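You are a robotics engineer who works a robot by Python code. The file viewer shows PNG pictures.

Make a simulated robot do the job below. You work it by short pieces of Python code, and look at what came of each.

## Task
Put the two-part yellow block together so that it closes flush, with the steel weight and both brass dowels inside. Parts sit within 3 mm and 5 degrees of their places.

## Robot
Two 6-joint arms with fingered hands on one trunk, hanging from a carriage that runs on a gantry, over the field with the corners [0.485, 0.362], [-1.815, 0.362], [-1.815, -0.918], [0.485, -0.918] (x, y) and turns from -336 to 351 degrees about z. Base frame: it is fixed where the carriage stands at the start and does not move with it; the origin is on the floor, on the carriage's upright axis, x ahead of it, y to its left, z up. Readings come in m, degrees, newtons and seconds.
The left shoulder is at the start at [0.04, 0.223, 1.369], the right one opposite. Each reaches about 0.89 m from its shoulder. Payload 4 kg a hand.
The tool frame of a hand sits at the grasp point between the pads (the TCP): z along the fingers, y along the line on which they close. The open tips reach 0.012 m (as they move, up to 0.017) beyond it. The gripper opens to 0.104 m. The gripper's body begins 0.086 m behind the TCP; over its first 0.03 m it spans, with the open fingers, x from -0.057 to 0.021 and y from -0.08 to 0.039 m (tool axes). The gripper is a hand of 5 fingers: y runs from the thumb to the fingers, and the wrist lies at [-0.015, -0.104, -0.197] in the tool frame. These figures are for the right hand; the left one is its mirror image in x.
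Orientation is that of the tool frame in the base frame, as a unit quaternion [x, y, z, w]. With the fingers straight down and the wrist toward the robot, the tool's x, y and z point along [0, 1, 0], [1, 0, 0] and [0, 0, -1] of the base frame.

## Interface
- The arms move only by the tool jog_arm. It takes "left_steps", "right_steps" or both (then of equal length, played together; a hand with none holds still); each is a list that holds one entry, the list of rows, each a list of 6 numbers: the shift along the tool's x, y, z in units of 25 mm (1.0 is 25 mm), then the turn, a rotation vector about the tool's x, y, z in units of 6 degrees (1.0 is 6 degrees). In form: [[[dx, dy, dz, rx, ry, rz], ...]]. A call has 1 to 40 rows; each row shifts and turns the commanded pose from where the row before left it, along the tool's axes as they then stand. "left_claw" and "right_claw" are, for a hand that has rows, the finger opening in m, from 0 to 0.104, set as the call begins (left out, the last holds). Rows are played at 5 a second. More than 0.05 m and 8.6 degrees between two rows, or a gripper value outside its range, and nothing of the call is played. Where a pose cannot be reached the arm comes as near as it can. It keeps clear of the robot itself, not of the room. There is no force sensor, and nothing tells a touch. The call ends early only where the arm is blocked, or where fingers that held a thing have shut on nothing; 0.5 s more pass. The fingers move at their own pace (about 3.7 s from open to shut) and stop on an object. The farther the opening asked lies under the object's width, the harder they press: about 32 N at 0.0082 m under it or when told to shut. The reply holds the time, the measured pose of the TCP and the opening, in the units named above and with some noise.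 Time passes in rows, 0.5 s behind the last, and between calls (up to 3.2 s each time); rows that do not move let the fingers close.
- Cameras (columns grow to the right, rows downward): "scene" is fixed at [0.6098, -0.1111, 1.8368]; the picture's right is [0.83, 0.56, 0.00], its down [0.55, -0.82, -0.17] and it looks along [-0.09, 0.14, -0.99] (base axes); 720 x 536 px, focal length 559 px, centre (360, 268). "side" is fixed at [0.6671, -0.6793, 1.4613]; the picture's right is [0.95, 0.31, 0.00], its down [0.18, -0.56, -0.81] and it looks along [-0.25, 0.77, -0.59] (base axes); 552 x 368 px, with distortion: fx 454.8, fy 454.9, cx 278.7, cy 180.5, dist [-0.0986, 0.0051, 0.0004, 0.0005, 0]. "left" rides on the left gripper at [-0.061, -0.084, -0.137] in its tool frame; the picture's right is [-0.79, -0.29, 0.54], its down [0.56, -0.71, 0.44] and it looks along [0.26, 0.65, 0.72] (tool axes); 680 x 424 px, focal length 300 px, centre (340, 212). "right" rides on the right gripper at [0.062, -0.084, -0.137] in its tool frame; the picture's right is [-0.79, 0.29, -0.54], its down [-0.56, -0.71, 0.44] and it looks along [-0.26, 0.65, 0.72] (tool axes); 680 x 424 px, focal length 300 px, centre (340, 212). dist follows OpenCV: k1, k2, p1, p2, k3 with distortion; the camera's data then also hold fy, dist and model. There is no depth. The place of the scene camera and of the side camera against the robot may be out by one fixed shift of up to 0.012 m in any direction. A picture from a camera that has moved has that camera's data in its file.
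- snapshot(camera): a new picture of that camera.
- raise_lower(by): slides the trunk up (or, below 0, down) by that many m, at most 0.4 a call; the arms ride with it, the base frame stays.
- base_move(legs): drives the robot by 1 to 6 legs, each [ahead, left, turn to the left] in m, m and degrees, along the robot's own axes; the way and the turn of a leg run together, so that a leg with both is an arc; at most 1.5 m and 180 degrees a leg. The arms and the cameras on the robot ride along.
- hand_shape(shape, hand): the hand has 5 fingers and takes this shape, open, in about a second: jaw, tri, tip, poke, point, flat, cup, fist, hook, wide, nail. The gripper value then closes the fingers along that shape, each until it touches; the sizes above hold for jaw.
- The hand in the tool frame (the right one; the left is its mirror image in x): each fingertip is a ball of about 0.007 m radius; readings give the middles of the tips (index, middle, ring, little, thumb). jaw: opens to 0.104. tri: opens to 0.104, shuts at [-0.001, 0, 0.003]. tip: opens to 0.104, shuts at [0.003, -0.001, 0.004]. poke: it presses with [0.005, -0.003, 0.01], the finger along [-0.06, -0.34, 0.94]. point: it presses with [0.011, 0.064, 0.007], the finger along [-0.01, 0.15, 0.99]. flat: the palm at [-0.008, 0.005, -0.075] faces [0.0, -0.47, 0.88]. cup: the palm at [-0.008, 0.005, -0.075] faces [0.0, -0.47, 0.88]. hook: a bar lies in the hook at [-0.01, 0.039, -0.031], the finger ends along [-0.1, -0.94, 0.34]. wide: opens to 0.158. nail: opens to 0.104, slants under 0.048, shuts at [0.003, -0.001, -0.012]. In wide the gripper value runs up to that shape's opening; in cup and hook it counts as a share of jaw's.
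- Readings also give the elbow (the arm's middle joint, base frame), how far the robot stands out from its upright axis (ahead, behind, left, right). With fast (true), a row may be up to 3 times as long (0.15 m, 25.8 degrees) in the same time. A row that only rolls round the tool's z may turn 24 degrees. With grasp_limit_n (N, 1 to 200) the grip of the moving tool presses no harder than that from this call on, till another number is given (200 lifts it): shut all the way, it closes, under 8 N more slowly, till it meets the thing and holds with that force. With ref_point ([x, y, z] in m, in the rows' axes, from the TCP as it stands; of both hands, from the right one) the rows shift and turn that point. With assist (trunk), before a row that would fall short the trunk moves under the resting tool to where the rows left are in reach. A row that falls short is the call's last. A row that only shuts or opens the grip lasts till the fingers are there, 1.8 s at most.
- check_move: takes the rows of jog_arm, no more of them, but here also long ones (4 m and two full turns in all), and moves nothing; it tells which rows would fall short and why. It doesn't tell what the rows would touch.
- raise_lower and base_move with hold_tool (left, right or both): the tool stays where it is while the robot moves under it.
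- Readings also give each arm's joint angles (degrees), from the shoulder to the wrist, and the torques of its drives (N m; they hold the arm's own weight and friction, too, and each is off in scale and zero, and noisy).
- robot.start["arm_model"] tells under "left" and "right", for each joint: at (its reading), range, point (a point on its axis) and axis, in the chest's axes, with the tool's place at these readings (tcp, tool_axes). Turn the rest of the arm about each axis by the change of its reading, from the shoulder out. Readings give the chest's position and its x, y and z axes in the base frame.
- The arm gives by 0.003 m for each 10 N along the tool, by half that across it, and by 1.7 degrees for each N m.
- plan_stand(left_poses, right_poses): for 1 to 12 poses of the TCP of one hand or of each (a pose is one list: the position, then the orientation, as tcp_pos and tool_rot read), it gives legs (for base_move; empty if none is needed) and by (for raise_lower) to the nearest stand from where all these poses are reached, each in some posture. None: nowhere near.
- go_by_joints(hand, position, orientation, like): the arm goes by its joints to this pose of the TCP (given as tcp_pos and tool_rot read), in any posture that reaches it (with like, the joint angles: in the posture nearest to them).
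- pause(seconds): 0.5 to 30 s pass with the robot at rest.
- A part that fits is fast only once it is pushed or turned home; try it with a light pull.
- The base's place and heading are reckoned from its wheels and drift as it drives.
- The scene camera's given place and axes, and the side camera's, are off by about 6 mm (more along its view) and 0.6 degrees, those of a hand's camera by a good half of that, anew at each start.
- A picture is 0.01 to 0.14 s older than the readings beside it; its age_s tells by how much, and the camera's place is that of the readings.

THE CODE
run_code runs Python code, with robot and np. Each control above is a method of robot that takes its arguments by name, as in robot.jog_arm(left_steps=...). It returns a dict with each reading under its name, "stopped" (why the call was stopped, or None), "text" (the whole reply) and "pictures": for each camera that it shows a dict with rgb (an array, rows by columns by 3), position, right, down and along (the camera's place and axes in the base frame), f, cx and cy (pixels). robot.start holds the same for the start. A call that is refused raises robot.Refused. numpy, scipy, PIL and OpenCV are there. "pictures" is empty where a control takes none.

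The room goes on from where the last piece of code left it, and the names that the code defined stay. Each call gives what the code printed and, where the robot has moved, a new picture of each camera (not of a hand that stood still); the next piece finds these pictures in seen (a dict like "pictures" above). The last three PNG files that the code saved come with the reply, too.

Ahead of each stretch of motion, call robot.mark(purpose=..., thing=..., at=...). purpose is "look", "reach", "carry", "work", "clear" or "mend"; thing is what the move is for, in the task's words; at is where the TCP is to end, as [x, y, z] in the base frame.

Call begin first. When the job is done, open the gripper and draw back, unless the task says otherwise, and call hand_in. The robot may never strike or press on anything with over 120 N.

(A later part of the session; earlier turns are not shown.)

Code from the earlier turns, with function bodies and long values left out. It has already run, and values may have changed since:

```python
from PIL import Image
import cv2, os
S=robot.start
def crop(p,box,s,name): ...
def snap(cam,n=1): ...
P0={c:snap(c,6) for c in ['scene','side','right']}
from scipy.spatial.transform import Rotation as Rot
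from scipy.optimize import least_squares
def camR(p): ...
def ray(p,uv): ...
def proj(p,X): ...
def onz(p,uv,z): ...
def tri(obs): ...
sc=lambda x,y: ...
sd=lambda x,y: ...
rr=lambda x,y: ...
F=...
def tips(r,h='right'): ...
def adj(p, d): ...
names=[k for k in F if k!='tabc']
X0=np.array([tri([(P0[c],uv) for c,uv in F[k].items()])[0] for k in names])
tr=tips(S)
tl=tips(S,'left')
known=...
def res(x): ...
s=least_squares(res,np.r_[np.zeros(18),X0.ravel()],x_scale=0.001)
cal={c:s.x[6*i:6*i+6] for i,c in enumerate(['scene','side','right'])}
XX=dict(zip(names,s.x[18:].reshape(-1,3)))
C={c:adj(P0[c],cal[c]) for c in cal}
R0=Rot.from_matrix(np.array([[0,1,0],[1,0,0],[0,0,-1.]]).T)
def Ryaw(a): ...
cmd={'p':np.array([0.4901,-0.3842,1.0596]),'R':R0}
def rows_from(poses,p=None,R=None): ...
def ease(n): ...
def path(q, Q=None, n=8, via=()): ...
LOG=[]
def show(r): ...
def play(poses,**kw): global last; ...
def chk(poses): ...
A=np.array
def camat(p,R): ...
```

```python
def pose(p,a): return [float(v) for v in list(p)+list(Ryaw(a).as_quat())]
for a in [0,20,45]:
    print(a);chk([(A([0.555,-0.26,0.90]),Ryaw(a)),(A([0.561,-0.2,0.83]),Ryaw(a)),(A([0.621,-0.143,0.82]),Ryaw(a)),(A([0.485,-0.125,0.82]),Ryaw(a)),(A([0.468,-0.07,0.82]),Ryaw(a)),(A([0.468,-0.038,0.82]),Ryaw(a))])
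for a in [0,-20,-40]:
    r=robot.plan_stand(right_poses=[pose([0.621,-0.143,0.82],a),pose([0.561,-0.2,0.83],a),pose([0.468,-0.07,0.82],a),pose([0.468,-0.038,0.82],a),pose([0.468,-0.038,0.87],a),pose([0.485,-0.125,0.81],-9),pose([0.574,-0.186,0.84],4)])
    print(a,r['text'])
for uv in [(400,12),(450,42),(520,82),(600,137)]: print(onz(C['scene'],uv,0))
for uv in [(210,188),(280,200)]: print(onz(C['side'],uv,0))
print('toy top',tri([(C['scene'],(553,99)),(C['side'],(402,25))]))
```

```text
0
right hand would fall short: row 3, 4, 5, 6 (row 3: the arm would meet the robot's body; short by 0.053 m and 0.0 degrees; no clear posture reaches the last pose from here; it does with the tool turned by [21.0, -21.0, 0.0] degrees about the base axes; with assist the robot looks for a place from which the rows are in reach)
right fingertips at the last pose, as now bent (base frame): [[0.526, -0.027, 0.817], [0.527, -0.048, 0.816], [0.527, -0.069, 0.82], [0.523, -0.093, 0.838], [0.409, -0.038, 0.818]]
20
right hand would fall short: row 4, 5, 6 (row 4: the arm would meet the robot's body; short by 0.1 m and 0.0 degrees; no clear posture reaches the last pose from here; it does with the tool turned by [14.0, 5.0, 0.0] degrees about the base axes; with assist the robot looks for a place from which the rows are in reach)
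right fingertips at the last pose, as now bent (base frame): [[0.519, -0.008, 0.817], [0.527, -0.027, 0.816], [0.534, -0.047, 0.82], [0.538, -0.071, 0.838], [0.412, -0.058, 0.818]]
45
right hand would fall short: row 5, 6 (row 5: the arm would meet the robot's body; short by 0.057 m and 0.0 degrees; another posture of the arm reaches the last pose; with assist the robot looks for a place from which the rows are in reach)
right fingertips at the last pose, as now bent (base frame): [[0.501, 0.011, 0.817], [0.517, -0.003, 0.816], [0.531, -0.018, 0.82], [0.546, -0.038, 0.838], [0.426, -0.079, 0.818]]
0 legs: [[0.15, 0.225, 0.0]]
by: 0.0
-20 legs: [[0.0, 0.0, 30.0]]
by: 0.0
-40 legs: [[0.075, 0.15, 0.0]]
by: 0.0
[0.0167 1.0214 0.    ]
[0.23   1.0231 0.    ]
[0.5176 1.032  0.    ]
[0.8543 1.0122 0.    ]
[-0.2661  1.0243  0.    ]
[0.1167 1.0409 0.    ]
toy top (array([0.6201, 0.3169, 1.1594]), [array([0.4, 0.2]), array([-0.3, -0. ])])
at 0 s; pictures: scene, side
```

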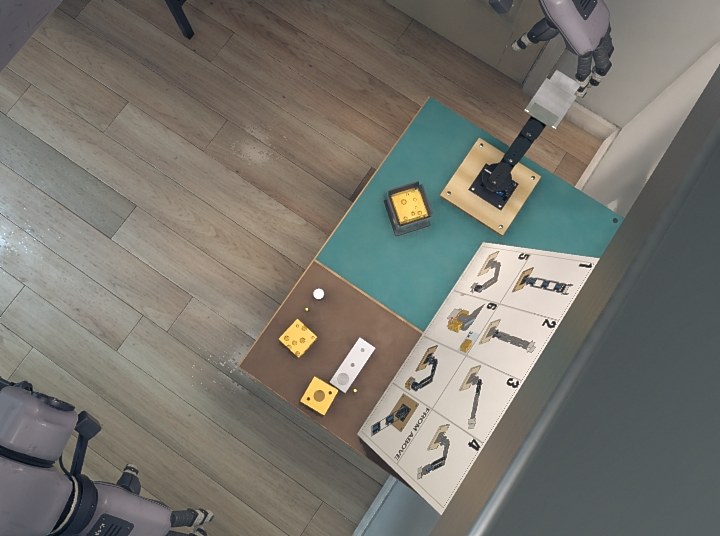

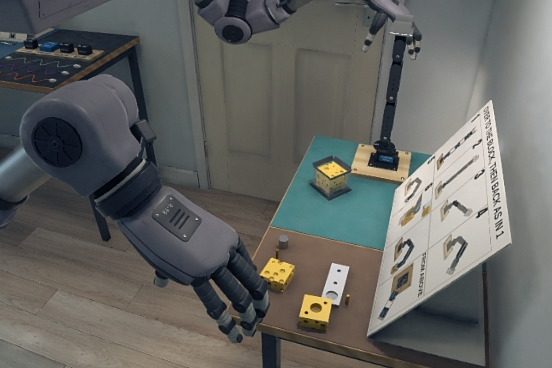

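```python
AM=S['arm_model']
def fk(q,h='right'):
    m=AM[h];p=A(m['tcp'],float);R=Rot.from_matrix(A(m['tool_axes']).T)
    for i in range(6,-1,-1):
        ax=A(m['axis'][i],float)
        if np.linalg.norm(ax)<.5: continue
        r=Rot.from_rotvec(ax/np.linalg.norm(ax)*np.radians(q[i]-m['at'][i]));p=r.apply(p-m['point'][i])+m['point'][i];R=r*R
    return p,R
def ik(p,R,q0=None,h='right'):
    q0=A(AM[h]['at'] if q0 is None else q0,float)
    def f(q):
        a,b=fk(q,h);return np.r_[(a-p)*10,(R.inv()*b).as_rotvec(),q[2]]
    s=least_squares(f,q0);return s.x.round(0),round(s.cost,6)
T=[([0.57,-0.25,0.9],0),([0.621,-0.143,0.82],-30),([0.561,-0.2,0.83],-30),([0.468,-0.07,0.82],-30),([0.468,-0.038,0.82],-40),([0.574,-0.186,0.83],-40),([0.485,-0.125,0.81],-9),([0.574,-0.186,0.84],4),([0.574,-0.186,0.86],94),([0.574,-0.186,0.86],4),([0.574,-0.186,0.86],-86)]
for b in [(0.05,0.2),(0.08,0.24),(0.05,0.28)]:
    print(b);q=None
    for p,a in T:
        q,c=ik(A(p)-[b[0],b[1],1.3686],Ryaw(a),q);print('  ',p,a,q,c)
    chk([(A(p)-[b[0],b[1],0],Ryaw(a)) for p,a in T])
```

```text
(0.05, 0.2)
   [0.57, -0.25, 0.9] 0 [  7.  30.   0.  92.  29. -62.   1.] 0.0
   [0.621, -0.143, 0.82] -30 [ 16.   3.  -0.  69. -19. -54.  37.] 0.0
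   [0.561, -0.2, 0.83] -30 [  6.  11.  -0.  84.  -9. -58.  35.] 0.0
   [0.468, -0.07, 0.82] -30 [-10.  -9.  -0.  99. -29. -58.  34.] 0.0
   [0.468, -0.038, 0.82] -40 [ -8. -16.  -0.  95. -42. -59.  47.] 0.0
   [0.574, -0.186, 0.83] -40 [ 10.   7.   0.  79. -19. -61.  46.] 0.0
   [0.485, -0.125, 0.81] -9 [ -9.   7.  -0.  99.  -1. -54.  12.] 0.0
   [0.574, -0.186, 0.84] 4 [  7.  18.  -0.  87.  22. -57.  -6.] 0.0
   [0.574, -0.186, 0.86] 94 [  40.   22.   -0.   43.   51.  -98. -108.] 0.0
   [0.574, -0.186, 0.86] 4 [  7.  19.  -0.  90.  22. -60.  -5.] 0.0
   [0.574, -0.186, 0.86] -86 [ 21.   1.   0.  67. -36. -86.  87.] 0.0
right hand would fall short: row 5 (row 5: the arm would meet the robot's body; short by 0.023 m and 8.0 degrees; another posture of the arm reaches the last pose; with assist the robot looks for a place from which the rows are in reach)
right fingertips at the last pose, as now bent (base frame): [[0.539, -0.443, 0.858], [0.518, -0.445, 0.857], [0.497, -0.447, 0.861], [0.473, -0.444, 0.879], [0.52, -0.327, 0.859]]
(0.08, 0.24)
   [0.57, -0.25, 0.9] 0 [  1.  38.  -0.  94.  37. -57.   3.] 0.0
   [0.621, -0.143, 0.82] -30 [ 11.   8.  -0.  76. -12. -55.  35.] 0.0
   [0.561, -0.2, 0.83] -30 [  1.  18.  -0.  88.  -3. -57.  36.] 0.0
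   [0.468, -0.07, 0.82] -30 [-15.  -2.  -0. 104. -22. -58.  35.] 0.0
   [0.468, -0.038, 0.82] -40 [-13. -11.   0. 101. -36. -60.  45.] 0.0
   [0.574, -0.186, 0.83] -40 [  5.  13.   0.  84. -13. -61.  46.] 0.0
   [0.485, -0.125, 0.81] -9 [-14.  15.  -0. 102.   5. -52.  15.] 0.0
   [0.574, -0.186, 0.84] 4 [  2.  26.   0.  89.  29. -55.  -5.] 0.0
   [0.574, -0.186, 0.86] 94 [  36.   27.    0.   48.   56. -100. -109.] 0.0
   [0.574, -0.186, 0.86] 4 [  2.  27.  -0.  93.  29. -57.  -3.] 0.0
   [0.574, -0.186, 0.86] -86 [ 16.   6.   0.  74. -31. -87.  85.] 0.0
every row is in reach
right fingertips at the last pose, as now bent (base frame): [[0.509, -0.483, 0.858], [0.488, -0.485, 0.857], [0.467, -0.487, 0.861], [0.443, -0.484, 0.879], [0.49, -0.367, 0.859]]
(0.05, 0.28)
   [0.57, -0.25, 0.9] 0 [  9.  39.  -0.  82.  42. -56.  -6.] 0.0
   [0.621, -0.143, 0.82] -30 [ 18.  12.  -0.  66.  -8. -51.  33.] 0.0
   [0.561, -0.2, 0.83] -30 [  7.  21.  -0.  78.   2. -54.  32.] 0.0
   [0.468, -0.07, 0.82] -30 [-10.   5.   0. 100. -16. -59.  37.] 0.0
   [0.468, -0.038, 0.82] -40 [ -8.  -3.  -0.  98. -29. -62.  46.] 0.0
   [0.574, -0.186, 0.83] -40 [ 11.  17.   0.  75.  -8. -57.  44.] 0.0
   [0.485, -0.125, 0.81] -9 [ -9.  20.   0.  96.  11. -50.  14.] 0.0
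   [0.574, -0.186, 0.84] 4 [ 10.  28.  -0.  79.  34. -53. -12.] 0.0
   [0.574, -0.186, 0.86] 94 [  52.   27.    0.   20.   47.  -90. -124.] 0.004412
   [0.574, -0.186, 0.86] 4 [  82.   31.    0.  -45.   78.  -24. -104.] 0.0
   [0.574, -0.186, 0.86] -86 [ 81.  19.   0. -41. 125.  38. -69.] 0.0
right hand would fall short: row 9, 10 (row 9: the arm is stretched; short by 0.004 m and 17.0 degrees; another posture of the arm reaches the last pose; with assist the robot looks for a place from which the rows are in reach)
right fingertips at the last pose, as now bent (base frame): [[0.539, -0.523, 0.858], [0.518, -0.525, 0.857], [0.497, -0.527, 0.861], [0.473, -0.524, 0.879], [0.52, -0.407, 0.859]]
at 0 s; pictures: scene, side
```

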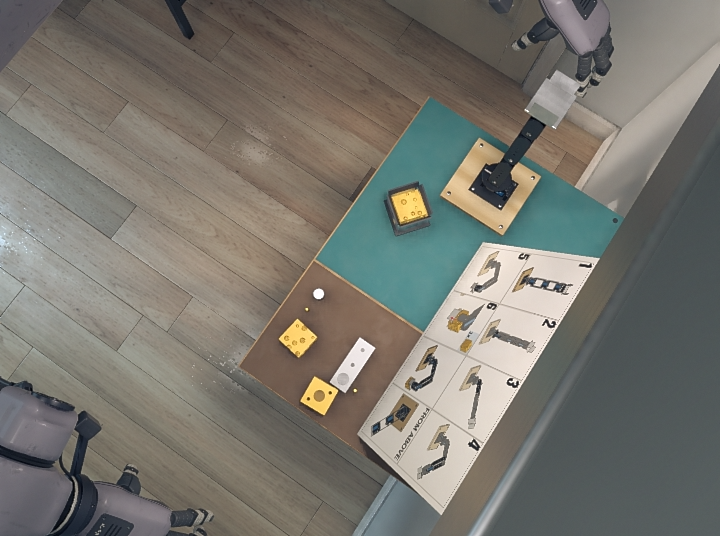

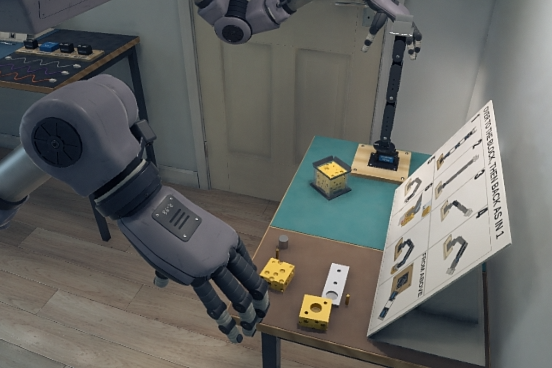

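```python
robot.mark(purpose='reach',thing='brass dowel',at=[0.57,-0.134,1.06])
r=robot.base_move(legs=[[0.08,0.25,0]]);print(r['text'])
r=robot.hand_shape(shape='tip',hand='right');print(r['text']);last=r
P1={c:snap(c,4) for c in ['scene','side','right']};P1['r']=r
print({a:b for a,b in P1['right'].items() if a not in('rgb','avg')})
```

```text
clock: 2.1
left_tcp_pos: [0.6716, 0.6762, 1.0602]
left_tool_rot: [0.707, 0.707, 0.0, 0.0]
left_opening: 0.1037
left_shape: jaw
left_fingertips: [[-0.0106, 0.058, 0.0034], [0.0104, 0.0583, 0.0039], [0.0312, 0.0592, -0.0003], [0.0554, 0.0549, -0.0177], [-0.0003, -0.0585, 0.0015]]
left_joint angles: [27.9, 26.5, 0.0, 95.4, 26.2, -85.7, 2.5]
left_joint torques: [20.95, 6.3, 0.01, 7.2, -0.46, 0.94, 0.07]
left_elbow: [0.2881, 0.6254, 1.1139]
right_tcp_pos: [0.5699, -0.1346, 1.0601]
right_tool_rot: [0.707, 0.707, 0.0, 0.0]
right_opening: 0.1039
right_shape: jaw
right_fingertips: [[0.0108, 0.0578, 0.0027], [-0.0098, 0.0589, 0.0042], [-0.0309, 0.0588, 0.0], [-0.0555, 0.0557, -0.0181], [-0.0011, -0.0591, 0.0021]]
right_joint angles: [8.6, 34.1, 0.0, 121.9, 29.6, -88.9, 17.2]
right_joint torques: [10.95, 9.51, -1.21, 5.79, -0.93, 0.75, -0.22]
right_elbow: [0.1938, -0.1655, 1.094]
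trunk travel left (down, up): [-0.622, 0.178]
robot x, y, heading: [0.0797, 0.2491, 0.0]
stands out: [0.668, 0.094, 0.488, 0.491]
chest position: [0.0787, 0.2496, 1.3688]
chest axes: [[1.0, 0.0002, 0.0], [-0.0002, 1.0, 0.0002], [0.0, -0.0002, 1.0]]
clock: 3.0
left_tcp_pos: [0.6719, 0.6765, 1.0601]
left_tool_rot: [0.707, 0.707, 0.0, 0.0]
left_opening: 0.1037
left_shape: jaw
left_fingertips: [[-0.0106, 0.058, 0.0034], [0.0104, 0.0583, 0.0039], [0.0312, 0.0592, -0.0003], [0.0554, 0.0549, -0.0177], [-0.0003, -0.0585, 0.0015]]
left_joint angles: [27.9, 26.5, 0.0, 95.4, 26.2, -85.7, 2.5]
left_joint torques: [20.99, 6.74, 0.1, 7.34, -0.49, 0.88, -0.04]
left_elbow: [0.2921, 0.6267, 1.1077]
right_tcp_pos: [0.57, -0.1345, 1.0602]
right_tool_rot: [0.707, 0.707, 0.0, 0.0]
right_opening: 0.0991
right_shape: tip
right_fingertips: [[0.0114, 0.0562, 0.0035], [-0.0102, -0.0035, -0.0459], [-0.0255, -0.0077, -0.0512], [-0.0414, -0.0102, -0.056], [-0.0011, -0.0591, 0.0021]]
right_joint angles: [8.6, 34.1, 0.0, 121.9, 29.5, -88.9, 17.2]
right_joint torques: [11.56, 9.24, -1.07, 5.64, -0.86, 0.71, -0.23]
right_elbow: [0.1938, -0.1655, 1.094]
trunk travel left (down, up): [-0.622, 0.178]
robot x, y, heading: [0.0798, 0.2496, 0.0]
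stands out: [0.668, 0.094, 0.487, 0.491]
chest position: [0.0789, 0.2499, 1.3688]
chest axes: [[1.0, 0.0001, 0.0], [-0.0001, 1.0, 0.0], [0.0, 0.0, 1.0]]
{'position': array([ 0.486 , -0.0718,  1.1972]), 'right': array([ 0.2881, -0.7894,  0.542 ]), 'down': array([-0.706 , -0.5575, -0.4367]), 'along': array([ 0.647 , -0.2568, -0.718 ]), 'f': 300.2, 'cx': 340.0, 'cy': 212.0, 'age_s': 0.052, 'r': {'stopped': None, 'text': 'taken', 'taken': ''}}
at 3 s; pictures: scene, right, left, side
```

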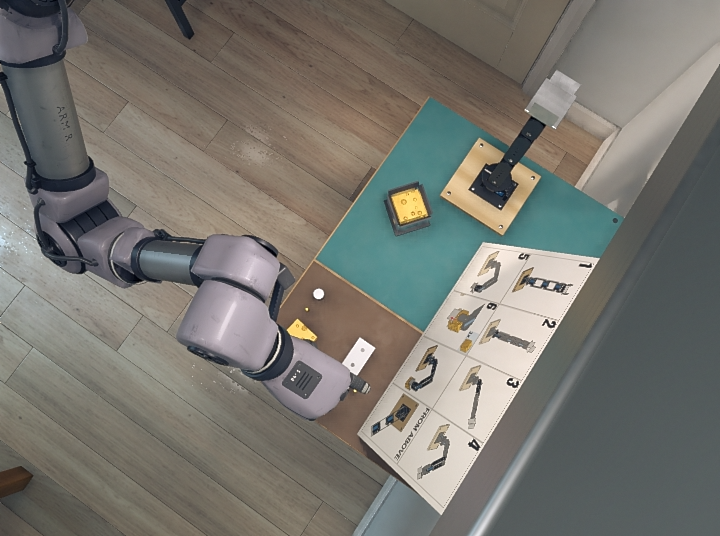

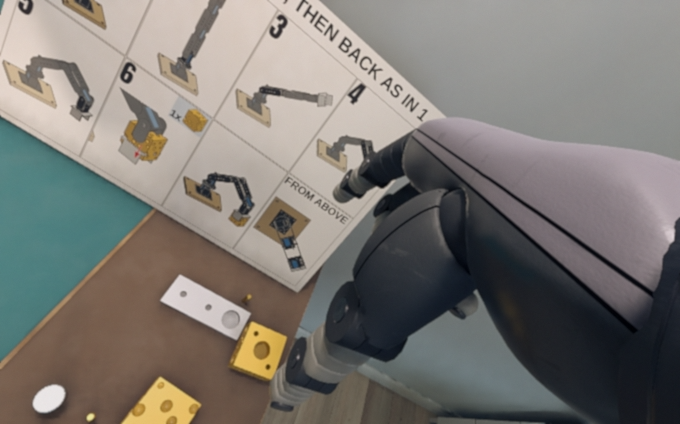

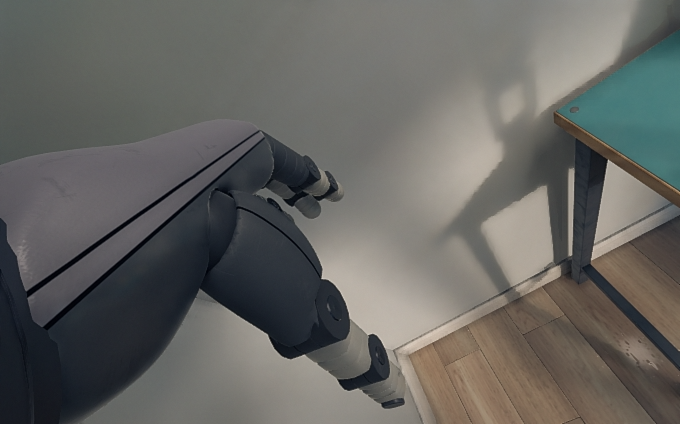

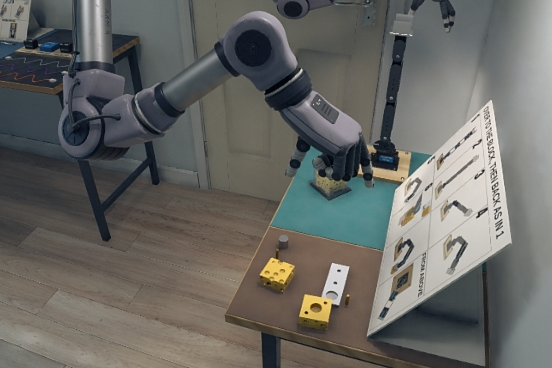

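```python
cmd['p']=A([0.5700,-0.1345,1.0601]);cmd['R']=R0
chk([(A([0.605,-0.143,0.92]),Ryaw(25)),(A([0.621,-0.143,0.82]),Ryaw(45)),(A([0.561,-0.2,0.83]),Ryaw(45)),(A([0.468,-0.07,0.82]),Ryaw(45))])
robot.mark(purpose='reach',thing='brass dowel',at=[0.621,-0.143,0.82])
r=play(path([0.605,-0.143,0.92],Ryaw(25),n=12),right_claw=0.026)
V={}
def views(name,n=4):
    V[name]={c:snap(c,n) for c in ['scene','side','right']};V[name]['r']={k:v for k,v in last.items() if k!='pictures'};V[name]['cmd']=dict(cmd);return V[name]
V['0']=dict(P0,r=S,cmd=dict(p=A([0.4901,-0.3842,1.0596]),R=R0));V['1']=dict(P1,cmd=dict(p=A([0.5700,-0.1345,1.0601]),R=R0))
v=views('2')
print(r['pictures']['right']['position'],v['right']['position'])
```

```text
every row is in reach
right fingertips at the last pose, as now bent (base frame): [[0.5, -0.022, 0.817], [0.472, -0.079, 0.866], [0.481, -0.093, 0.871], [0.49, -0.107, 0.876], [0.425, -0.112, 0.818]]
t 5.9 stopped None tcp [0.6036, -0.142, 0.9193] cmd [ 0.605 -0.143  0.92 ] rot err [0.16 0.04 0.09] open 0.0257
 tips [[0.0066, 0.0186, 0.0036], [-0.0099, -0.0045, -0.0474], [-0.0261, -0.0068, -0.0549], [-0.0423, -0.0091, -0.0616], [0.0, -0.0209, 0.0028]]
 q [10.5, 28.6, 0.0, 95.0, 43.1, -70.8, -22.9] tq [13.03, 9.38, -1.19, 7.0, -0.45, 0.73, -0.2] chest [0.079, 0.2499, 1.3688]
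Traceback (most recent call last):
  File "code10", line 11, in <module>
    print(r['pictures']['right']['position'],v['right']['position'])
          ~~~~~~~~~~~~~^^^^^^^^^
KeyError: 'right'
at 6 s; pictures: scene, right, side
```

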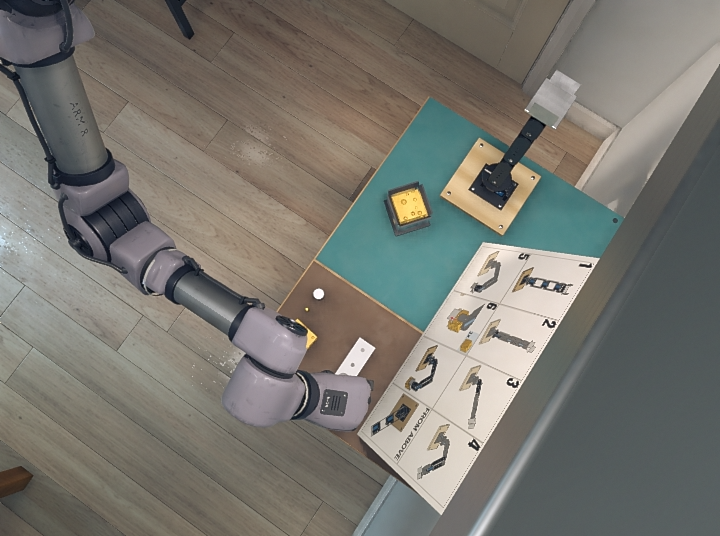

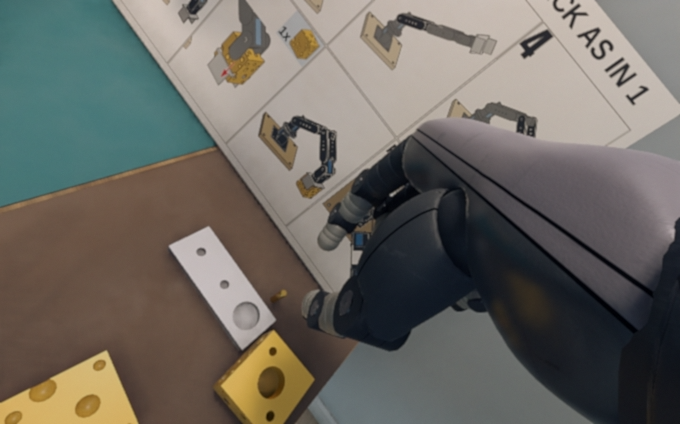

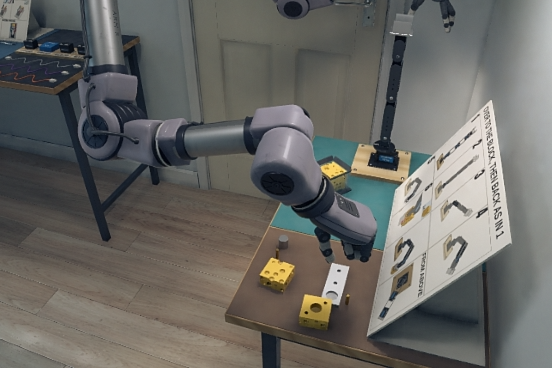

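```python
Rm=R0.inv().as_matrix()@camR(P1['right'])
for k in V:
    p=V[k]['right'];R=Rot.from_matrix(camR(p)@Rm.T)
    print(k,R.inv().apply(p['position']-A(V[k]['r']['right_tcp_pos'])),np.degrees((V[k]['cmd']['R'].inv()*R).as_rotvec()), fk(V[k]['r']['right_joint angles'])[0]+V[k]['r']['chest position'])
crop(V['1']['right'],(140,260,310,424),7,'a.png')
crop(V['2']['right'],(160,210,350,424),6,'b.png')
crop(V['2']['side'],(290,220,390,340),9,'c.png')
```

```text
0 [ 0.0616 -0.0845 -0.1378] [-0.0058 -0.1354 -0.0138] [ 0.4905 -0.3836  1.0596]
1 [ 0.0627 -0.084  -0.137 ] [ 0. -0.  0.] [ 0.5688 -0.1339  1.0598]
2 [ 0.0608 -0.0825 -0.1366] [ 0.2194 -0.0123  0.1954] [ 0.6037 -0.1427  0.9187]
at 6 s; pictures: a.png, b.png, c.png
```

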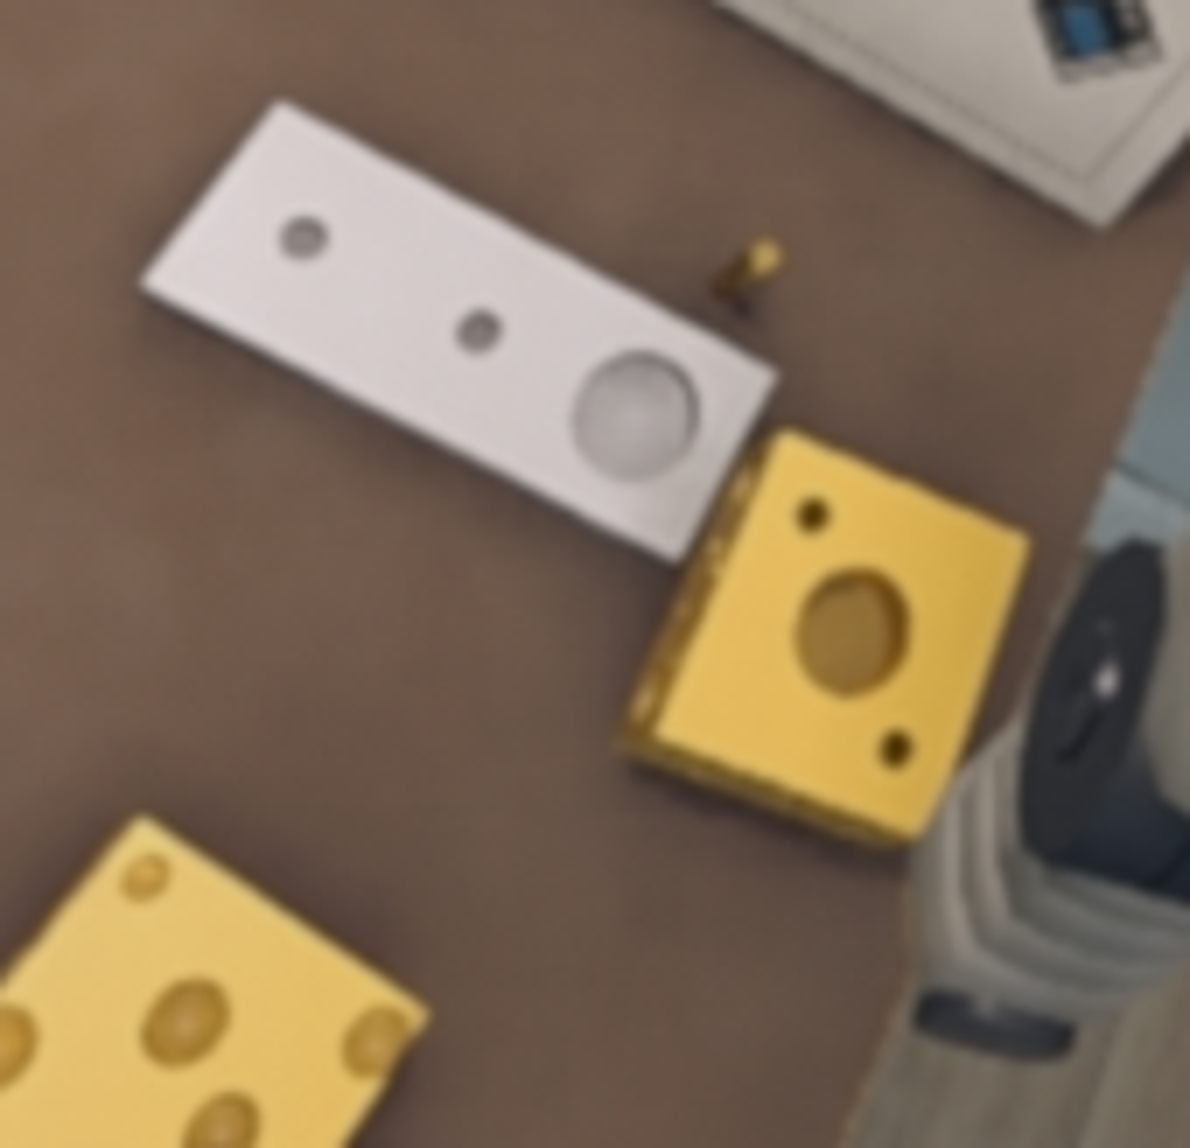

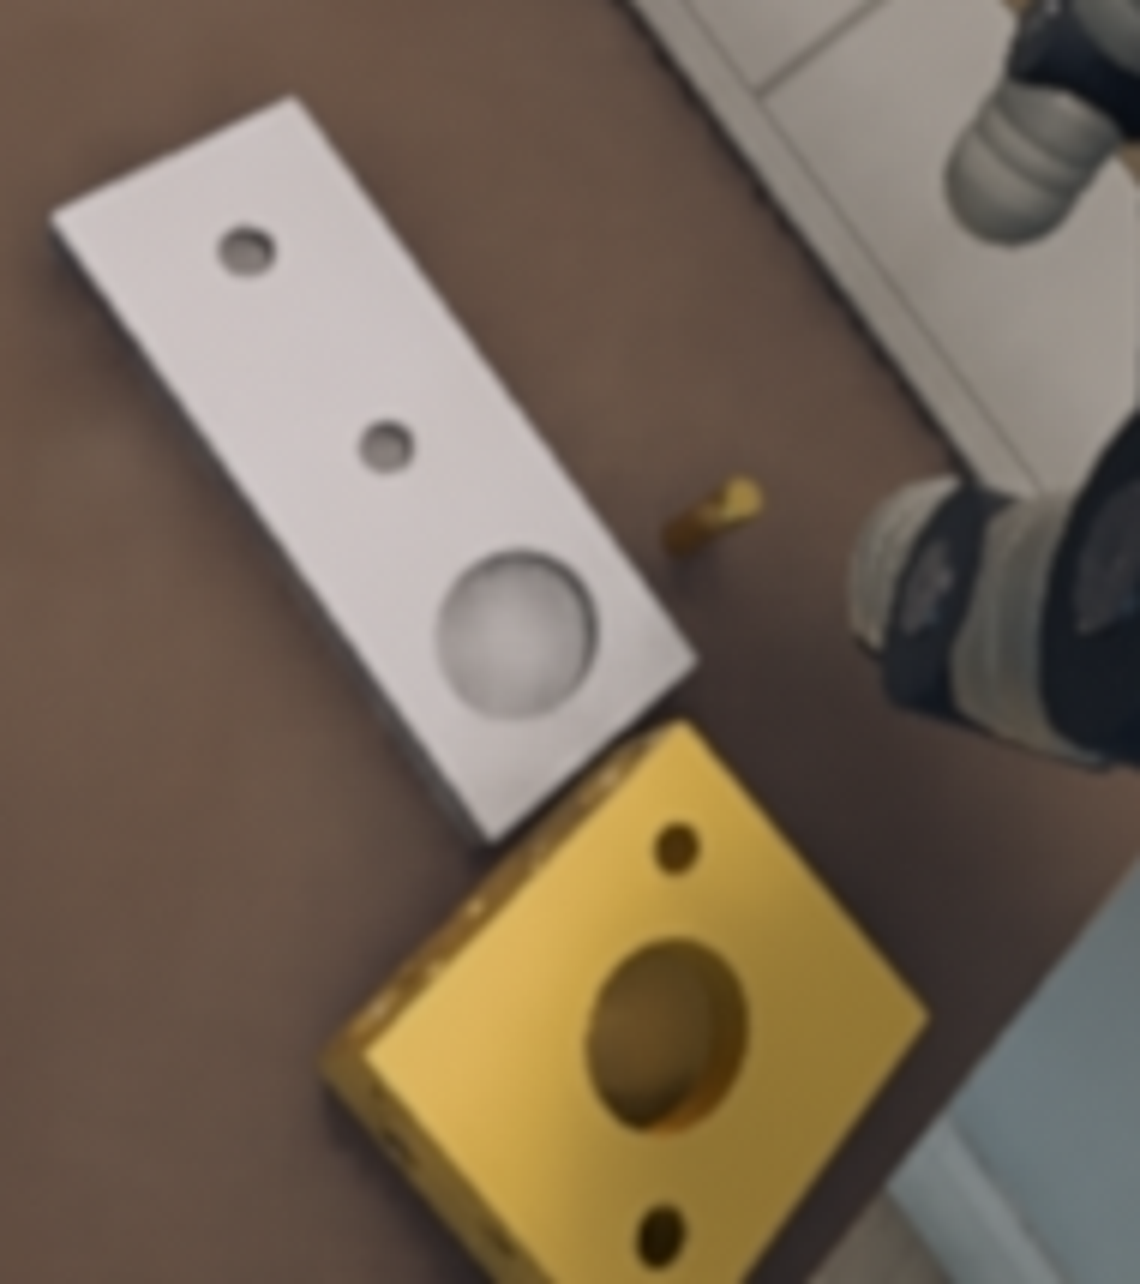

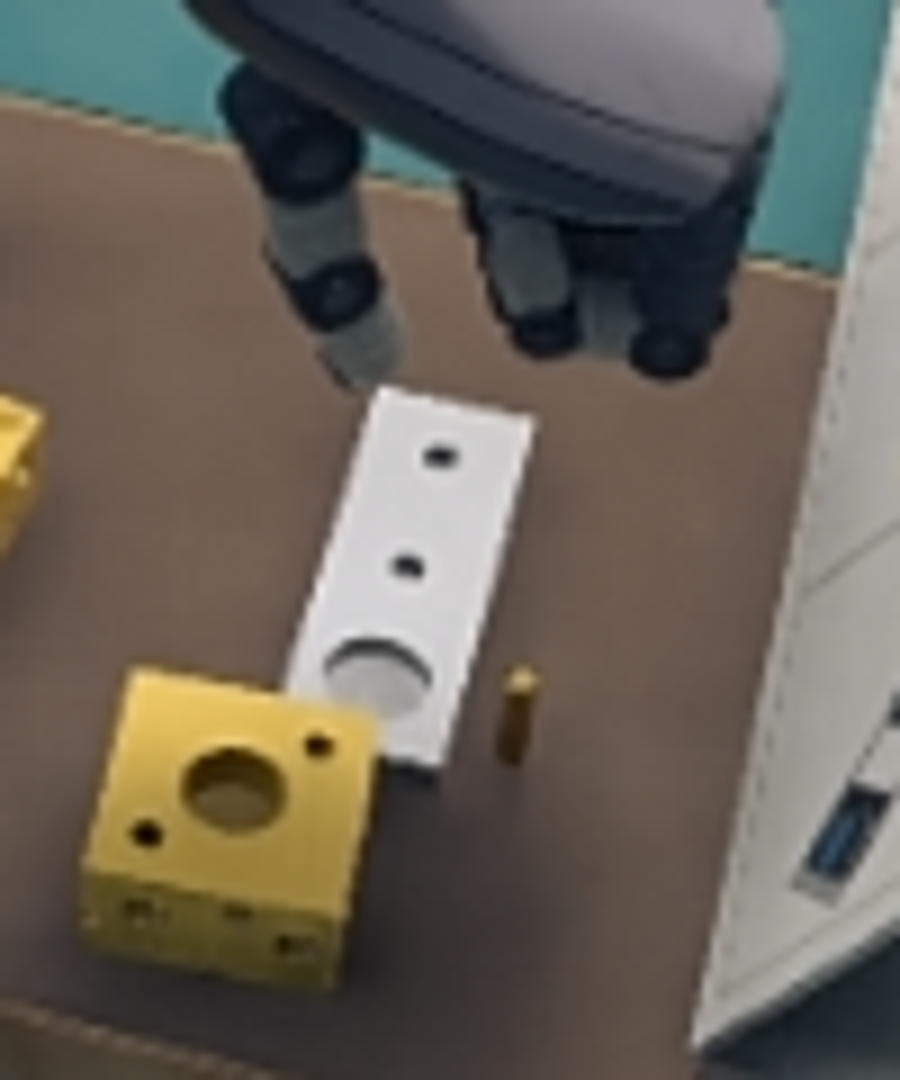

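```python
OBS=[] # (view or fixed cam, name, uv)
for k in names:
    for c,uv in F[k].items(): OBS.append(('0' if c=='right' else c,k,uv))
def add(v,box,s,d):
    for k,(x,y) in d.items(): OBS.append((v,k,(box[0]+x/s,box[1]+y/s)))
add('1',(140,260),7,dict(P1=(136,286),P2=(279,97),P3=(781,374),P4=(677,564),Ph1=(303,238),Ph2=(479,331),Ph3=(636,415),D2=(765,257),B_fl=(783,427),B_fr=(1033,539),B_nr=(917,841),B_nl=(652,738),B_c=(853,632),B_h2=(813,514),B_h1=(896,749),T2=(141,812),T3=(434,1014),Bd=(1102,231)))
add('2',(160,210),6,dict(P1=(48,216),P2=(293,93),P3=(701,659),P4=(491,845),Ph1=(247,251),Ph2=(387,446),Ph3=(517,634),D2=(742,498),B_fl=(682,716),B_fr=(933,1017),B_nl=(362,1055),B_c=(667,1036),B_h2=(677,847),B_h1=(661,1236),D2b=(682,534)))
add('scene',(260,270),8,dict(P4=(557,895)))
OBS+= [('scene','Bd',(357.5,434.5)),('side','Bd',(367,336.5)),('0','Bd',(171.5,154.5)),('1','W',(49.5,398.7)),('1','D1',(90.7,417.5)),('2','T2',(106.5,350.3))]
TIPS=[('0','right',0,(342,192.5)),('0','right',1,(366,209.3)),('0','right',4,(287,391)),('0','scene',0,(208,515.6)),('0','side',3,(180+505/9,250+790/9)),('0','side',2,(180+615/9,250+730/9)),
('2','right',0,(160+1011/6,210+180/6)),('2','side',4,(290+365/9,220+352/9))]
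MP=A([0.0615,-0.0837,-0.137])
def toolpose0(k):
    v=V[k];p=v['right'];R=Rot.from_matrix(camR(p)@Rm.T);Rq=Rot.from_quat(v['r']['right_tool_rot'])
    Ra=Rot.concatenate([R,Rq]).mean()
    return (2*A(v['r']['right_tcp_pos'])+(p['position']-R.apply(MP))+v['cmd']['p'])/4,Ra
def handcam(p,R,m):
    Rc=R.as_matrix()@Rm@Rot.from_rotvec(m[3:]).as_matrix()
    return dict(position=p+R.apply(MP+m[:3]),right=Rc[:,0],down=Rc[:,1],along=Rc[:,2],f=300.2,cx=340.,cy=212.)
def BA(verbose=True):
    global C,XX,TP,mount
    vs=sorted({o[0] for o in OBS}-{'scene','side'});ns=sorted({o[1] for o in OBS})
    t0={k:toolpose0(k) for k in vs};nv=len(vs)
    G={c:([ns.index(o[1]) for o in OBS if o[0]==c],A([o[2] for o in OBS if o[0]==c])) for c in vs+['scene','side']}
    def unpack(x):
        Cc={'scene':adj(P0['scene'],x[:6]),'side':adj(P0['side'],x[6:12])};TP={}
        for i,k in enumerate(vs):
            d=x[18+6*i:24+6*i];TP[k]=(t0[k][0]+d[:3],Rot.from_rotvec(d[3:])*t0[k][1]);Cc[k]=handcam(*TP[k],x[12:18])
        return Cc,TP,x[18+6*nv:].reshape(-1,3)
    sig=[.009]*3+[.008]*3+[.009]*3+[.008]*3+[.003]*3+[.005]*3
    for k in vs: sig+=[.002,.002,.0005,.0015,.0015,.004] if k=='0' else [.0004]*3+[.0015]*3
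    Xi=A([XX[n] if n in XX else A([0.55,-0.15,0.81]) for n in ns])
    def res(x):
        Cc,TP,X=unpack(x);r=[((proj(Cc[c],X[i])-uv)/0.3).ravel() for c,(i,uv) in G.items()]
        for k,c,i,uv in TIPS:
            r.append((proj(Cc[k if c=='right' else c],TP[k][0]+TP[k][1].apply(V[k]['r']['right_fingertips'][i]))[0]-uv)/0.9)
        r.append(x[:len(sig)]/sig);r.append((X-Xi).ravel()/1.0);return np.concatenate(r)
    s=least_squares(res,np.r_[np.zeros(len(sig)),Xi.ravel()],x_scale=0.001)
    C,TP,X=unpack(s.x);XX.update(dict(zip(ns,X)));mount=s.x[12:18]
    sd_=np.sqrt(np.diag(np.linalg.inv(s.jac.T@s.jac)))
    print('cost',s.cost,'n',len(s.fun)-len(s.x)-3*len(ns),'mount',mount,'sd',sd_[12:18])
    for i,k in enumerate(vs): print(k,TP[k][0],s.x[18+6*i:24+6*i])
    if verbose:
        for n in ns: print(n,XX[n],end='; ')
    for c,n,uv in OBS:
        e=proj(C[c],XX[n])[0]-uv
        if np.abs(e).max()>.6: print('big',c,n,e)
    for k,c,i,uv in TIPS: print(k,c,i,proj(C[k if c=='right' else c],TP[k][0]+TP[k][1].apply(V[k]['r']['right_fingertips'][i]))[0]-uv)
BA()
def ortho(img,cam,c,z,half=0.035,res=0.0001,name=None):
    n=int(round(2*half/res));u=(np.arange(n)+.5)*res-half
    X,Y=np.meshgrid(c[0]+u,c[1]-u);uv=proj(cam,np.stack([X.ravel(),Y.ravel(),np.full(n*n,z)],1))-.5
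    o=cv2.remap(img.astype(np.float32),uv[:,0].reshape(n,n).astype(np.float32),uv[:,1].reshape(n,n).astype(np.float32),cv2.INTER_CUBIC)
    if name: Image.fromarray(np.clip(o,0,255).astype(np.uint8)).save(name)
    return o
o=ortho(V['2']['right']['avg'],C['2'],(0.59,-0.175),XX['B_c'][2],0.05,name='a.png')
```

```text
cost 51.21045050025849 n 140 mount [-0.0056  0.0015  0.002   0.0033 -0.0019  0.0019] sd [0.0005 0.0005 0.0007 0.0028 0.0025 0.0026]
0 [ 0.4911 -0.382   1.0596] [ 0.001   0.0023 -0.0001  0.0003 -0.0003  0.0001]
1 [ 0.57   -0.1342  1.0603] [ 0.0001  0.      0.0002 -0.0003 -0.0005  0.0011]
2 [ 0.6042 -0.1424  0.9193] [-0.0001 -0.0002 -0.0001  0.0002  0.0006 -0.001 ]
B_c [ 0.5747 -0.1843  0.8257]; B_fl [ 0.5979 -0.1581  0.8252]; B_fr [ 0.6011 -0.2071  0.8259]; B_h1 [ 0.5621 -0.199   0.8261]; B_h2 [ 0.5878 -0.1693  0.8259]; B_nl [ 0.5489 -0.1618  0.8257]; B_nr [ 0.5524 -0.2099  0.8247]; B_nrb [ 0.5526 -0.2102  0.8025]; Bd [ 0.6671 -0.2027  0.8058]; D1 [ 0.4695 -0.0729  0.8262]; D2 [ 0.6216 -0.1416  0.8254]; D2b [ 0.6223 -0.1415  0.8017]; P1 [ 0.5759 -0.0596  0.8098]; P2 [ 0.6104 -0.0597  0.8107]; P3 [ 0.6099 -0.156   0.8114]; P4 [ 0.5755 -0.1559  0.8103]; Ph1 [ 0.5928 -0.076   0.811 ]; Ph2 [ 0.5928 -0.1078  0.8112]; Ph3 [ 0.5927 -0.1376  0.8104]; T1 [ 0.4656 -0.0955  0.8259]; T2 [ 0.5139 -0.1028  0.8261]; T3 [ 0.5066 -0.1514  0.8271]; T4 [ 0.4584 -0.1439  0.8263]; W [ 0.4711 -0.038   0.8256]; big 0 B_nr [-0.6774  0.2741]
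big 1 B_nr [ 0.7788 -0.0343]
0 right 0 [0.4349 0.1633]
0 right 1 [-0.8529  0.3988]
0 right 4 [ 0.6197 -1.0988]
0 scene 0 [-0.2762 -0.0168]
0 side 3 [-0.2339  0.586 ]
0 side 2 [ 0.426  -1.1589]
2 right 0 [-0.0504  1.4429]
2 side 4 [-0.598  -0.8832]
at 6 s; pictures: a.png
```

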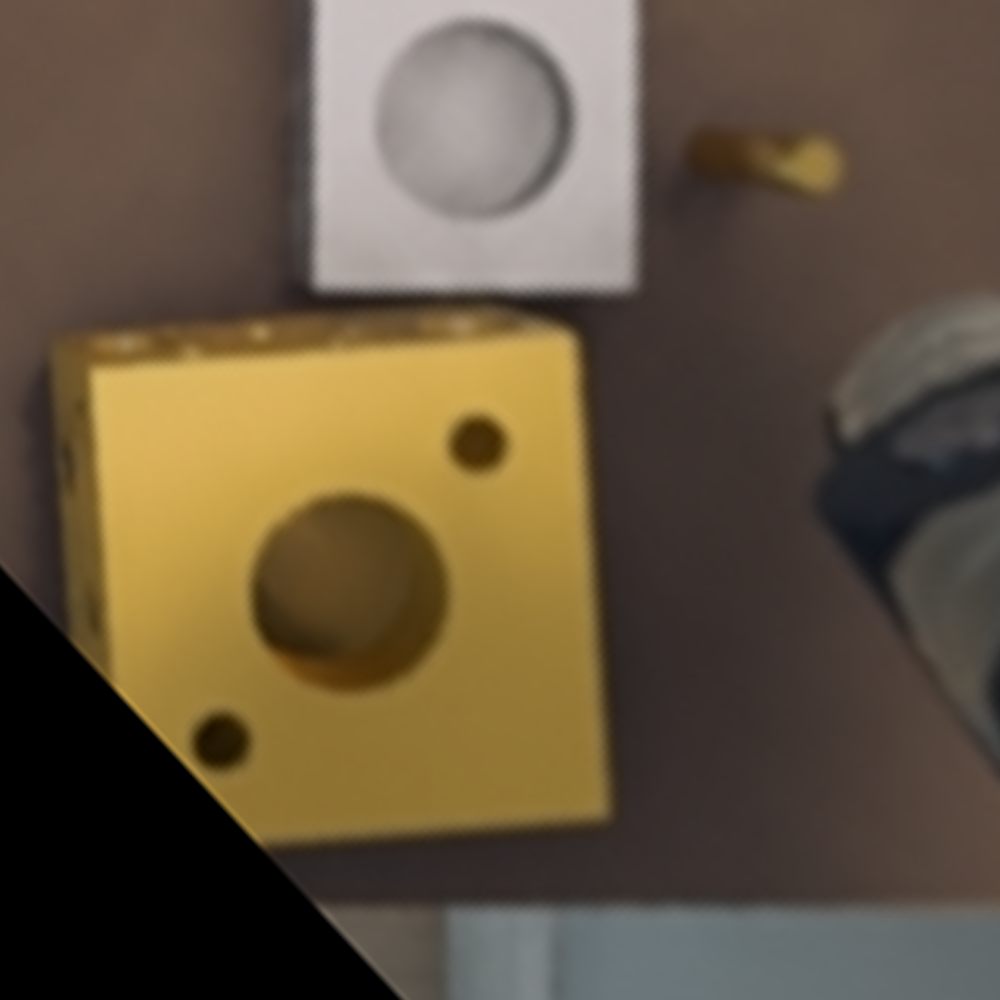

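```python
PIN=A([0.003,-0.001,0.0033])
Rd=Ryaw(45)
g=A([0.6218,-0.1416,0.821])-Rd.apply(PIN)
robot.mark(purpose='reach',thing='brass dowel',at=g.tolist())
r=play(path(g+[0,0,0.016],Rd,n=7,via=[g+[0,0,0.055]]),right_claw=0.016)
v=views('3')
crop(v['right'],(140,190,380,424),5,'a.png')
crop(v['right'],(280,220,380,320),10,'b.png')
crop(v['side'],(290,240,390,340),9,'c.png')
```

```text
t 8.3 stopped None tcp [0.6249, -0.1448, 0.8414] cmd [ 0.6246 -0.143   0.8403] rot err [ 0.11 -0.04 -0.08] open 0.0163
 tips [[0.0067, 0.0154, 0.0037], [-0.0099, -0.0045, -0.0474], [-0.0252, -0.0069, -0.0556], [-0.042, -0.0096, -0.0619], [-0.0002, -0.0141, 0.0029]]
 q [22.1, 24.4, 0.0, 67.6, 53.6, -70.7, -59.1] tq [15.87, 9.31, -1.06, 6.78, 0.0, 0.38, -0.17] chest [0.0789, 0.2498, 1.3688]
at 8 s; pictures: scene, right, side, a.png, b.png, c.png
```

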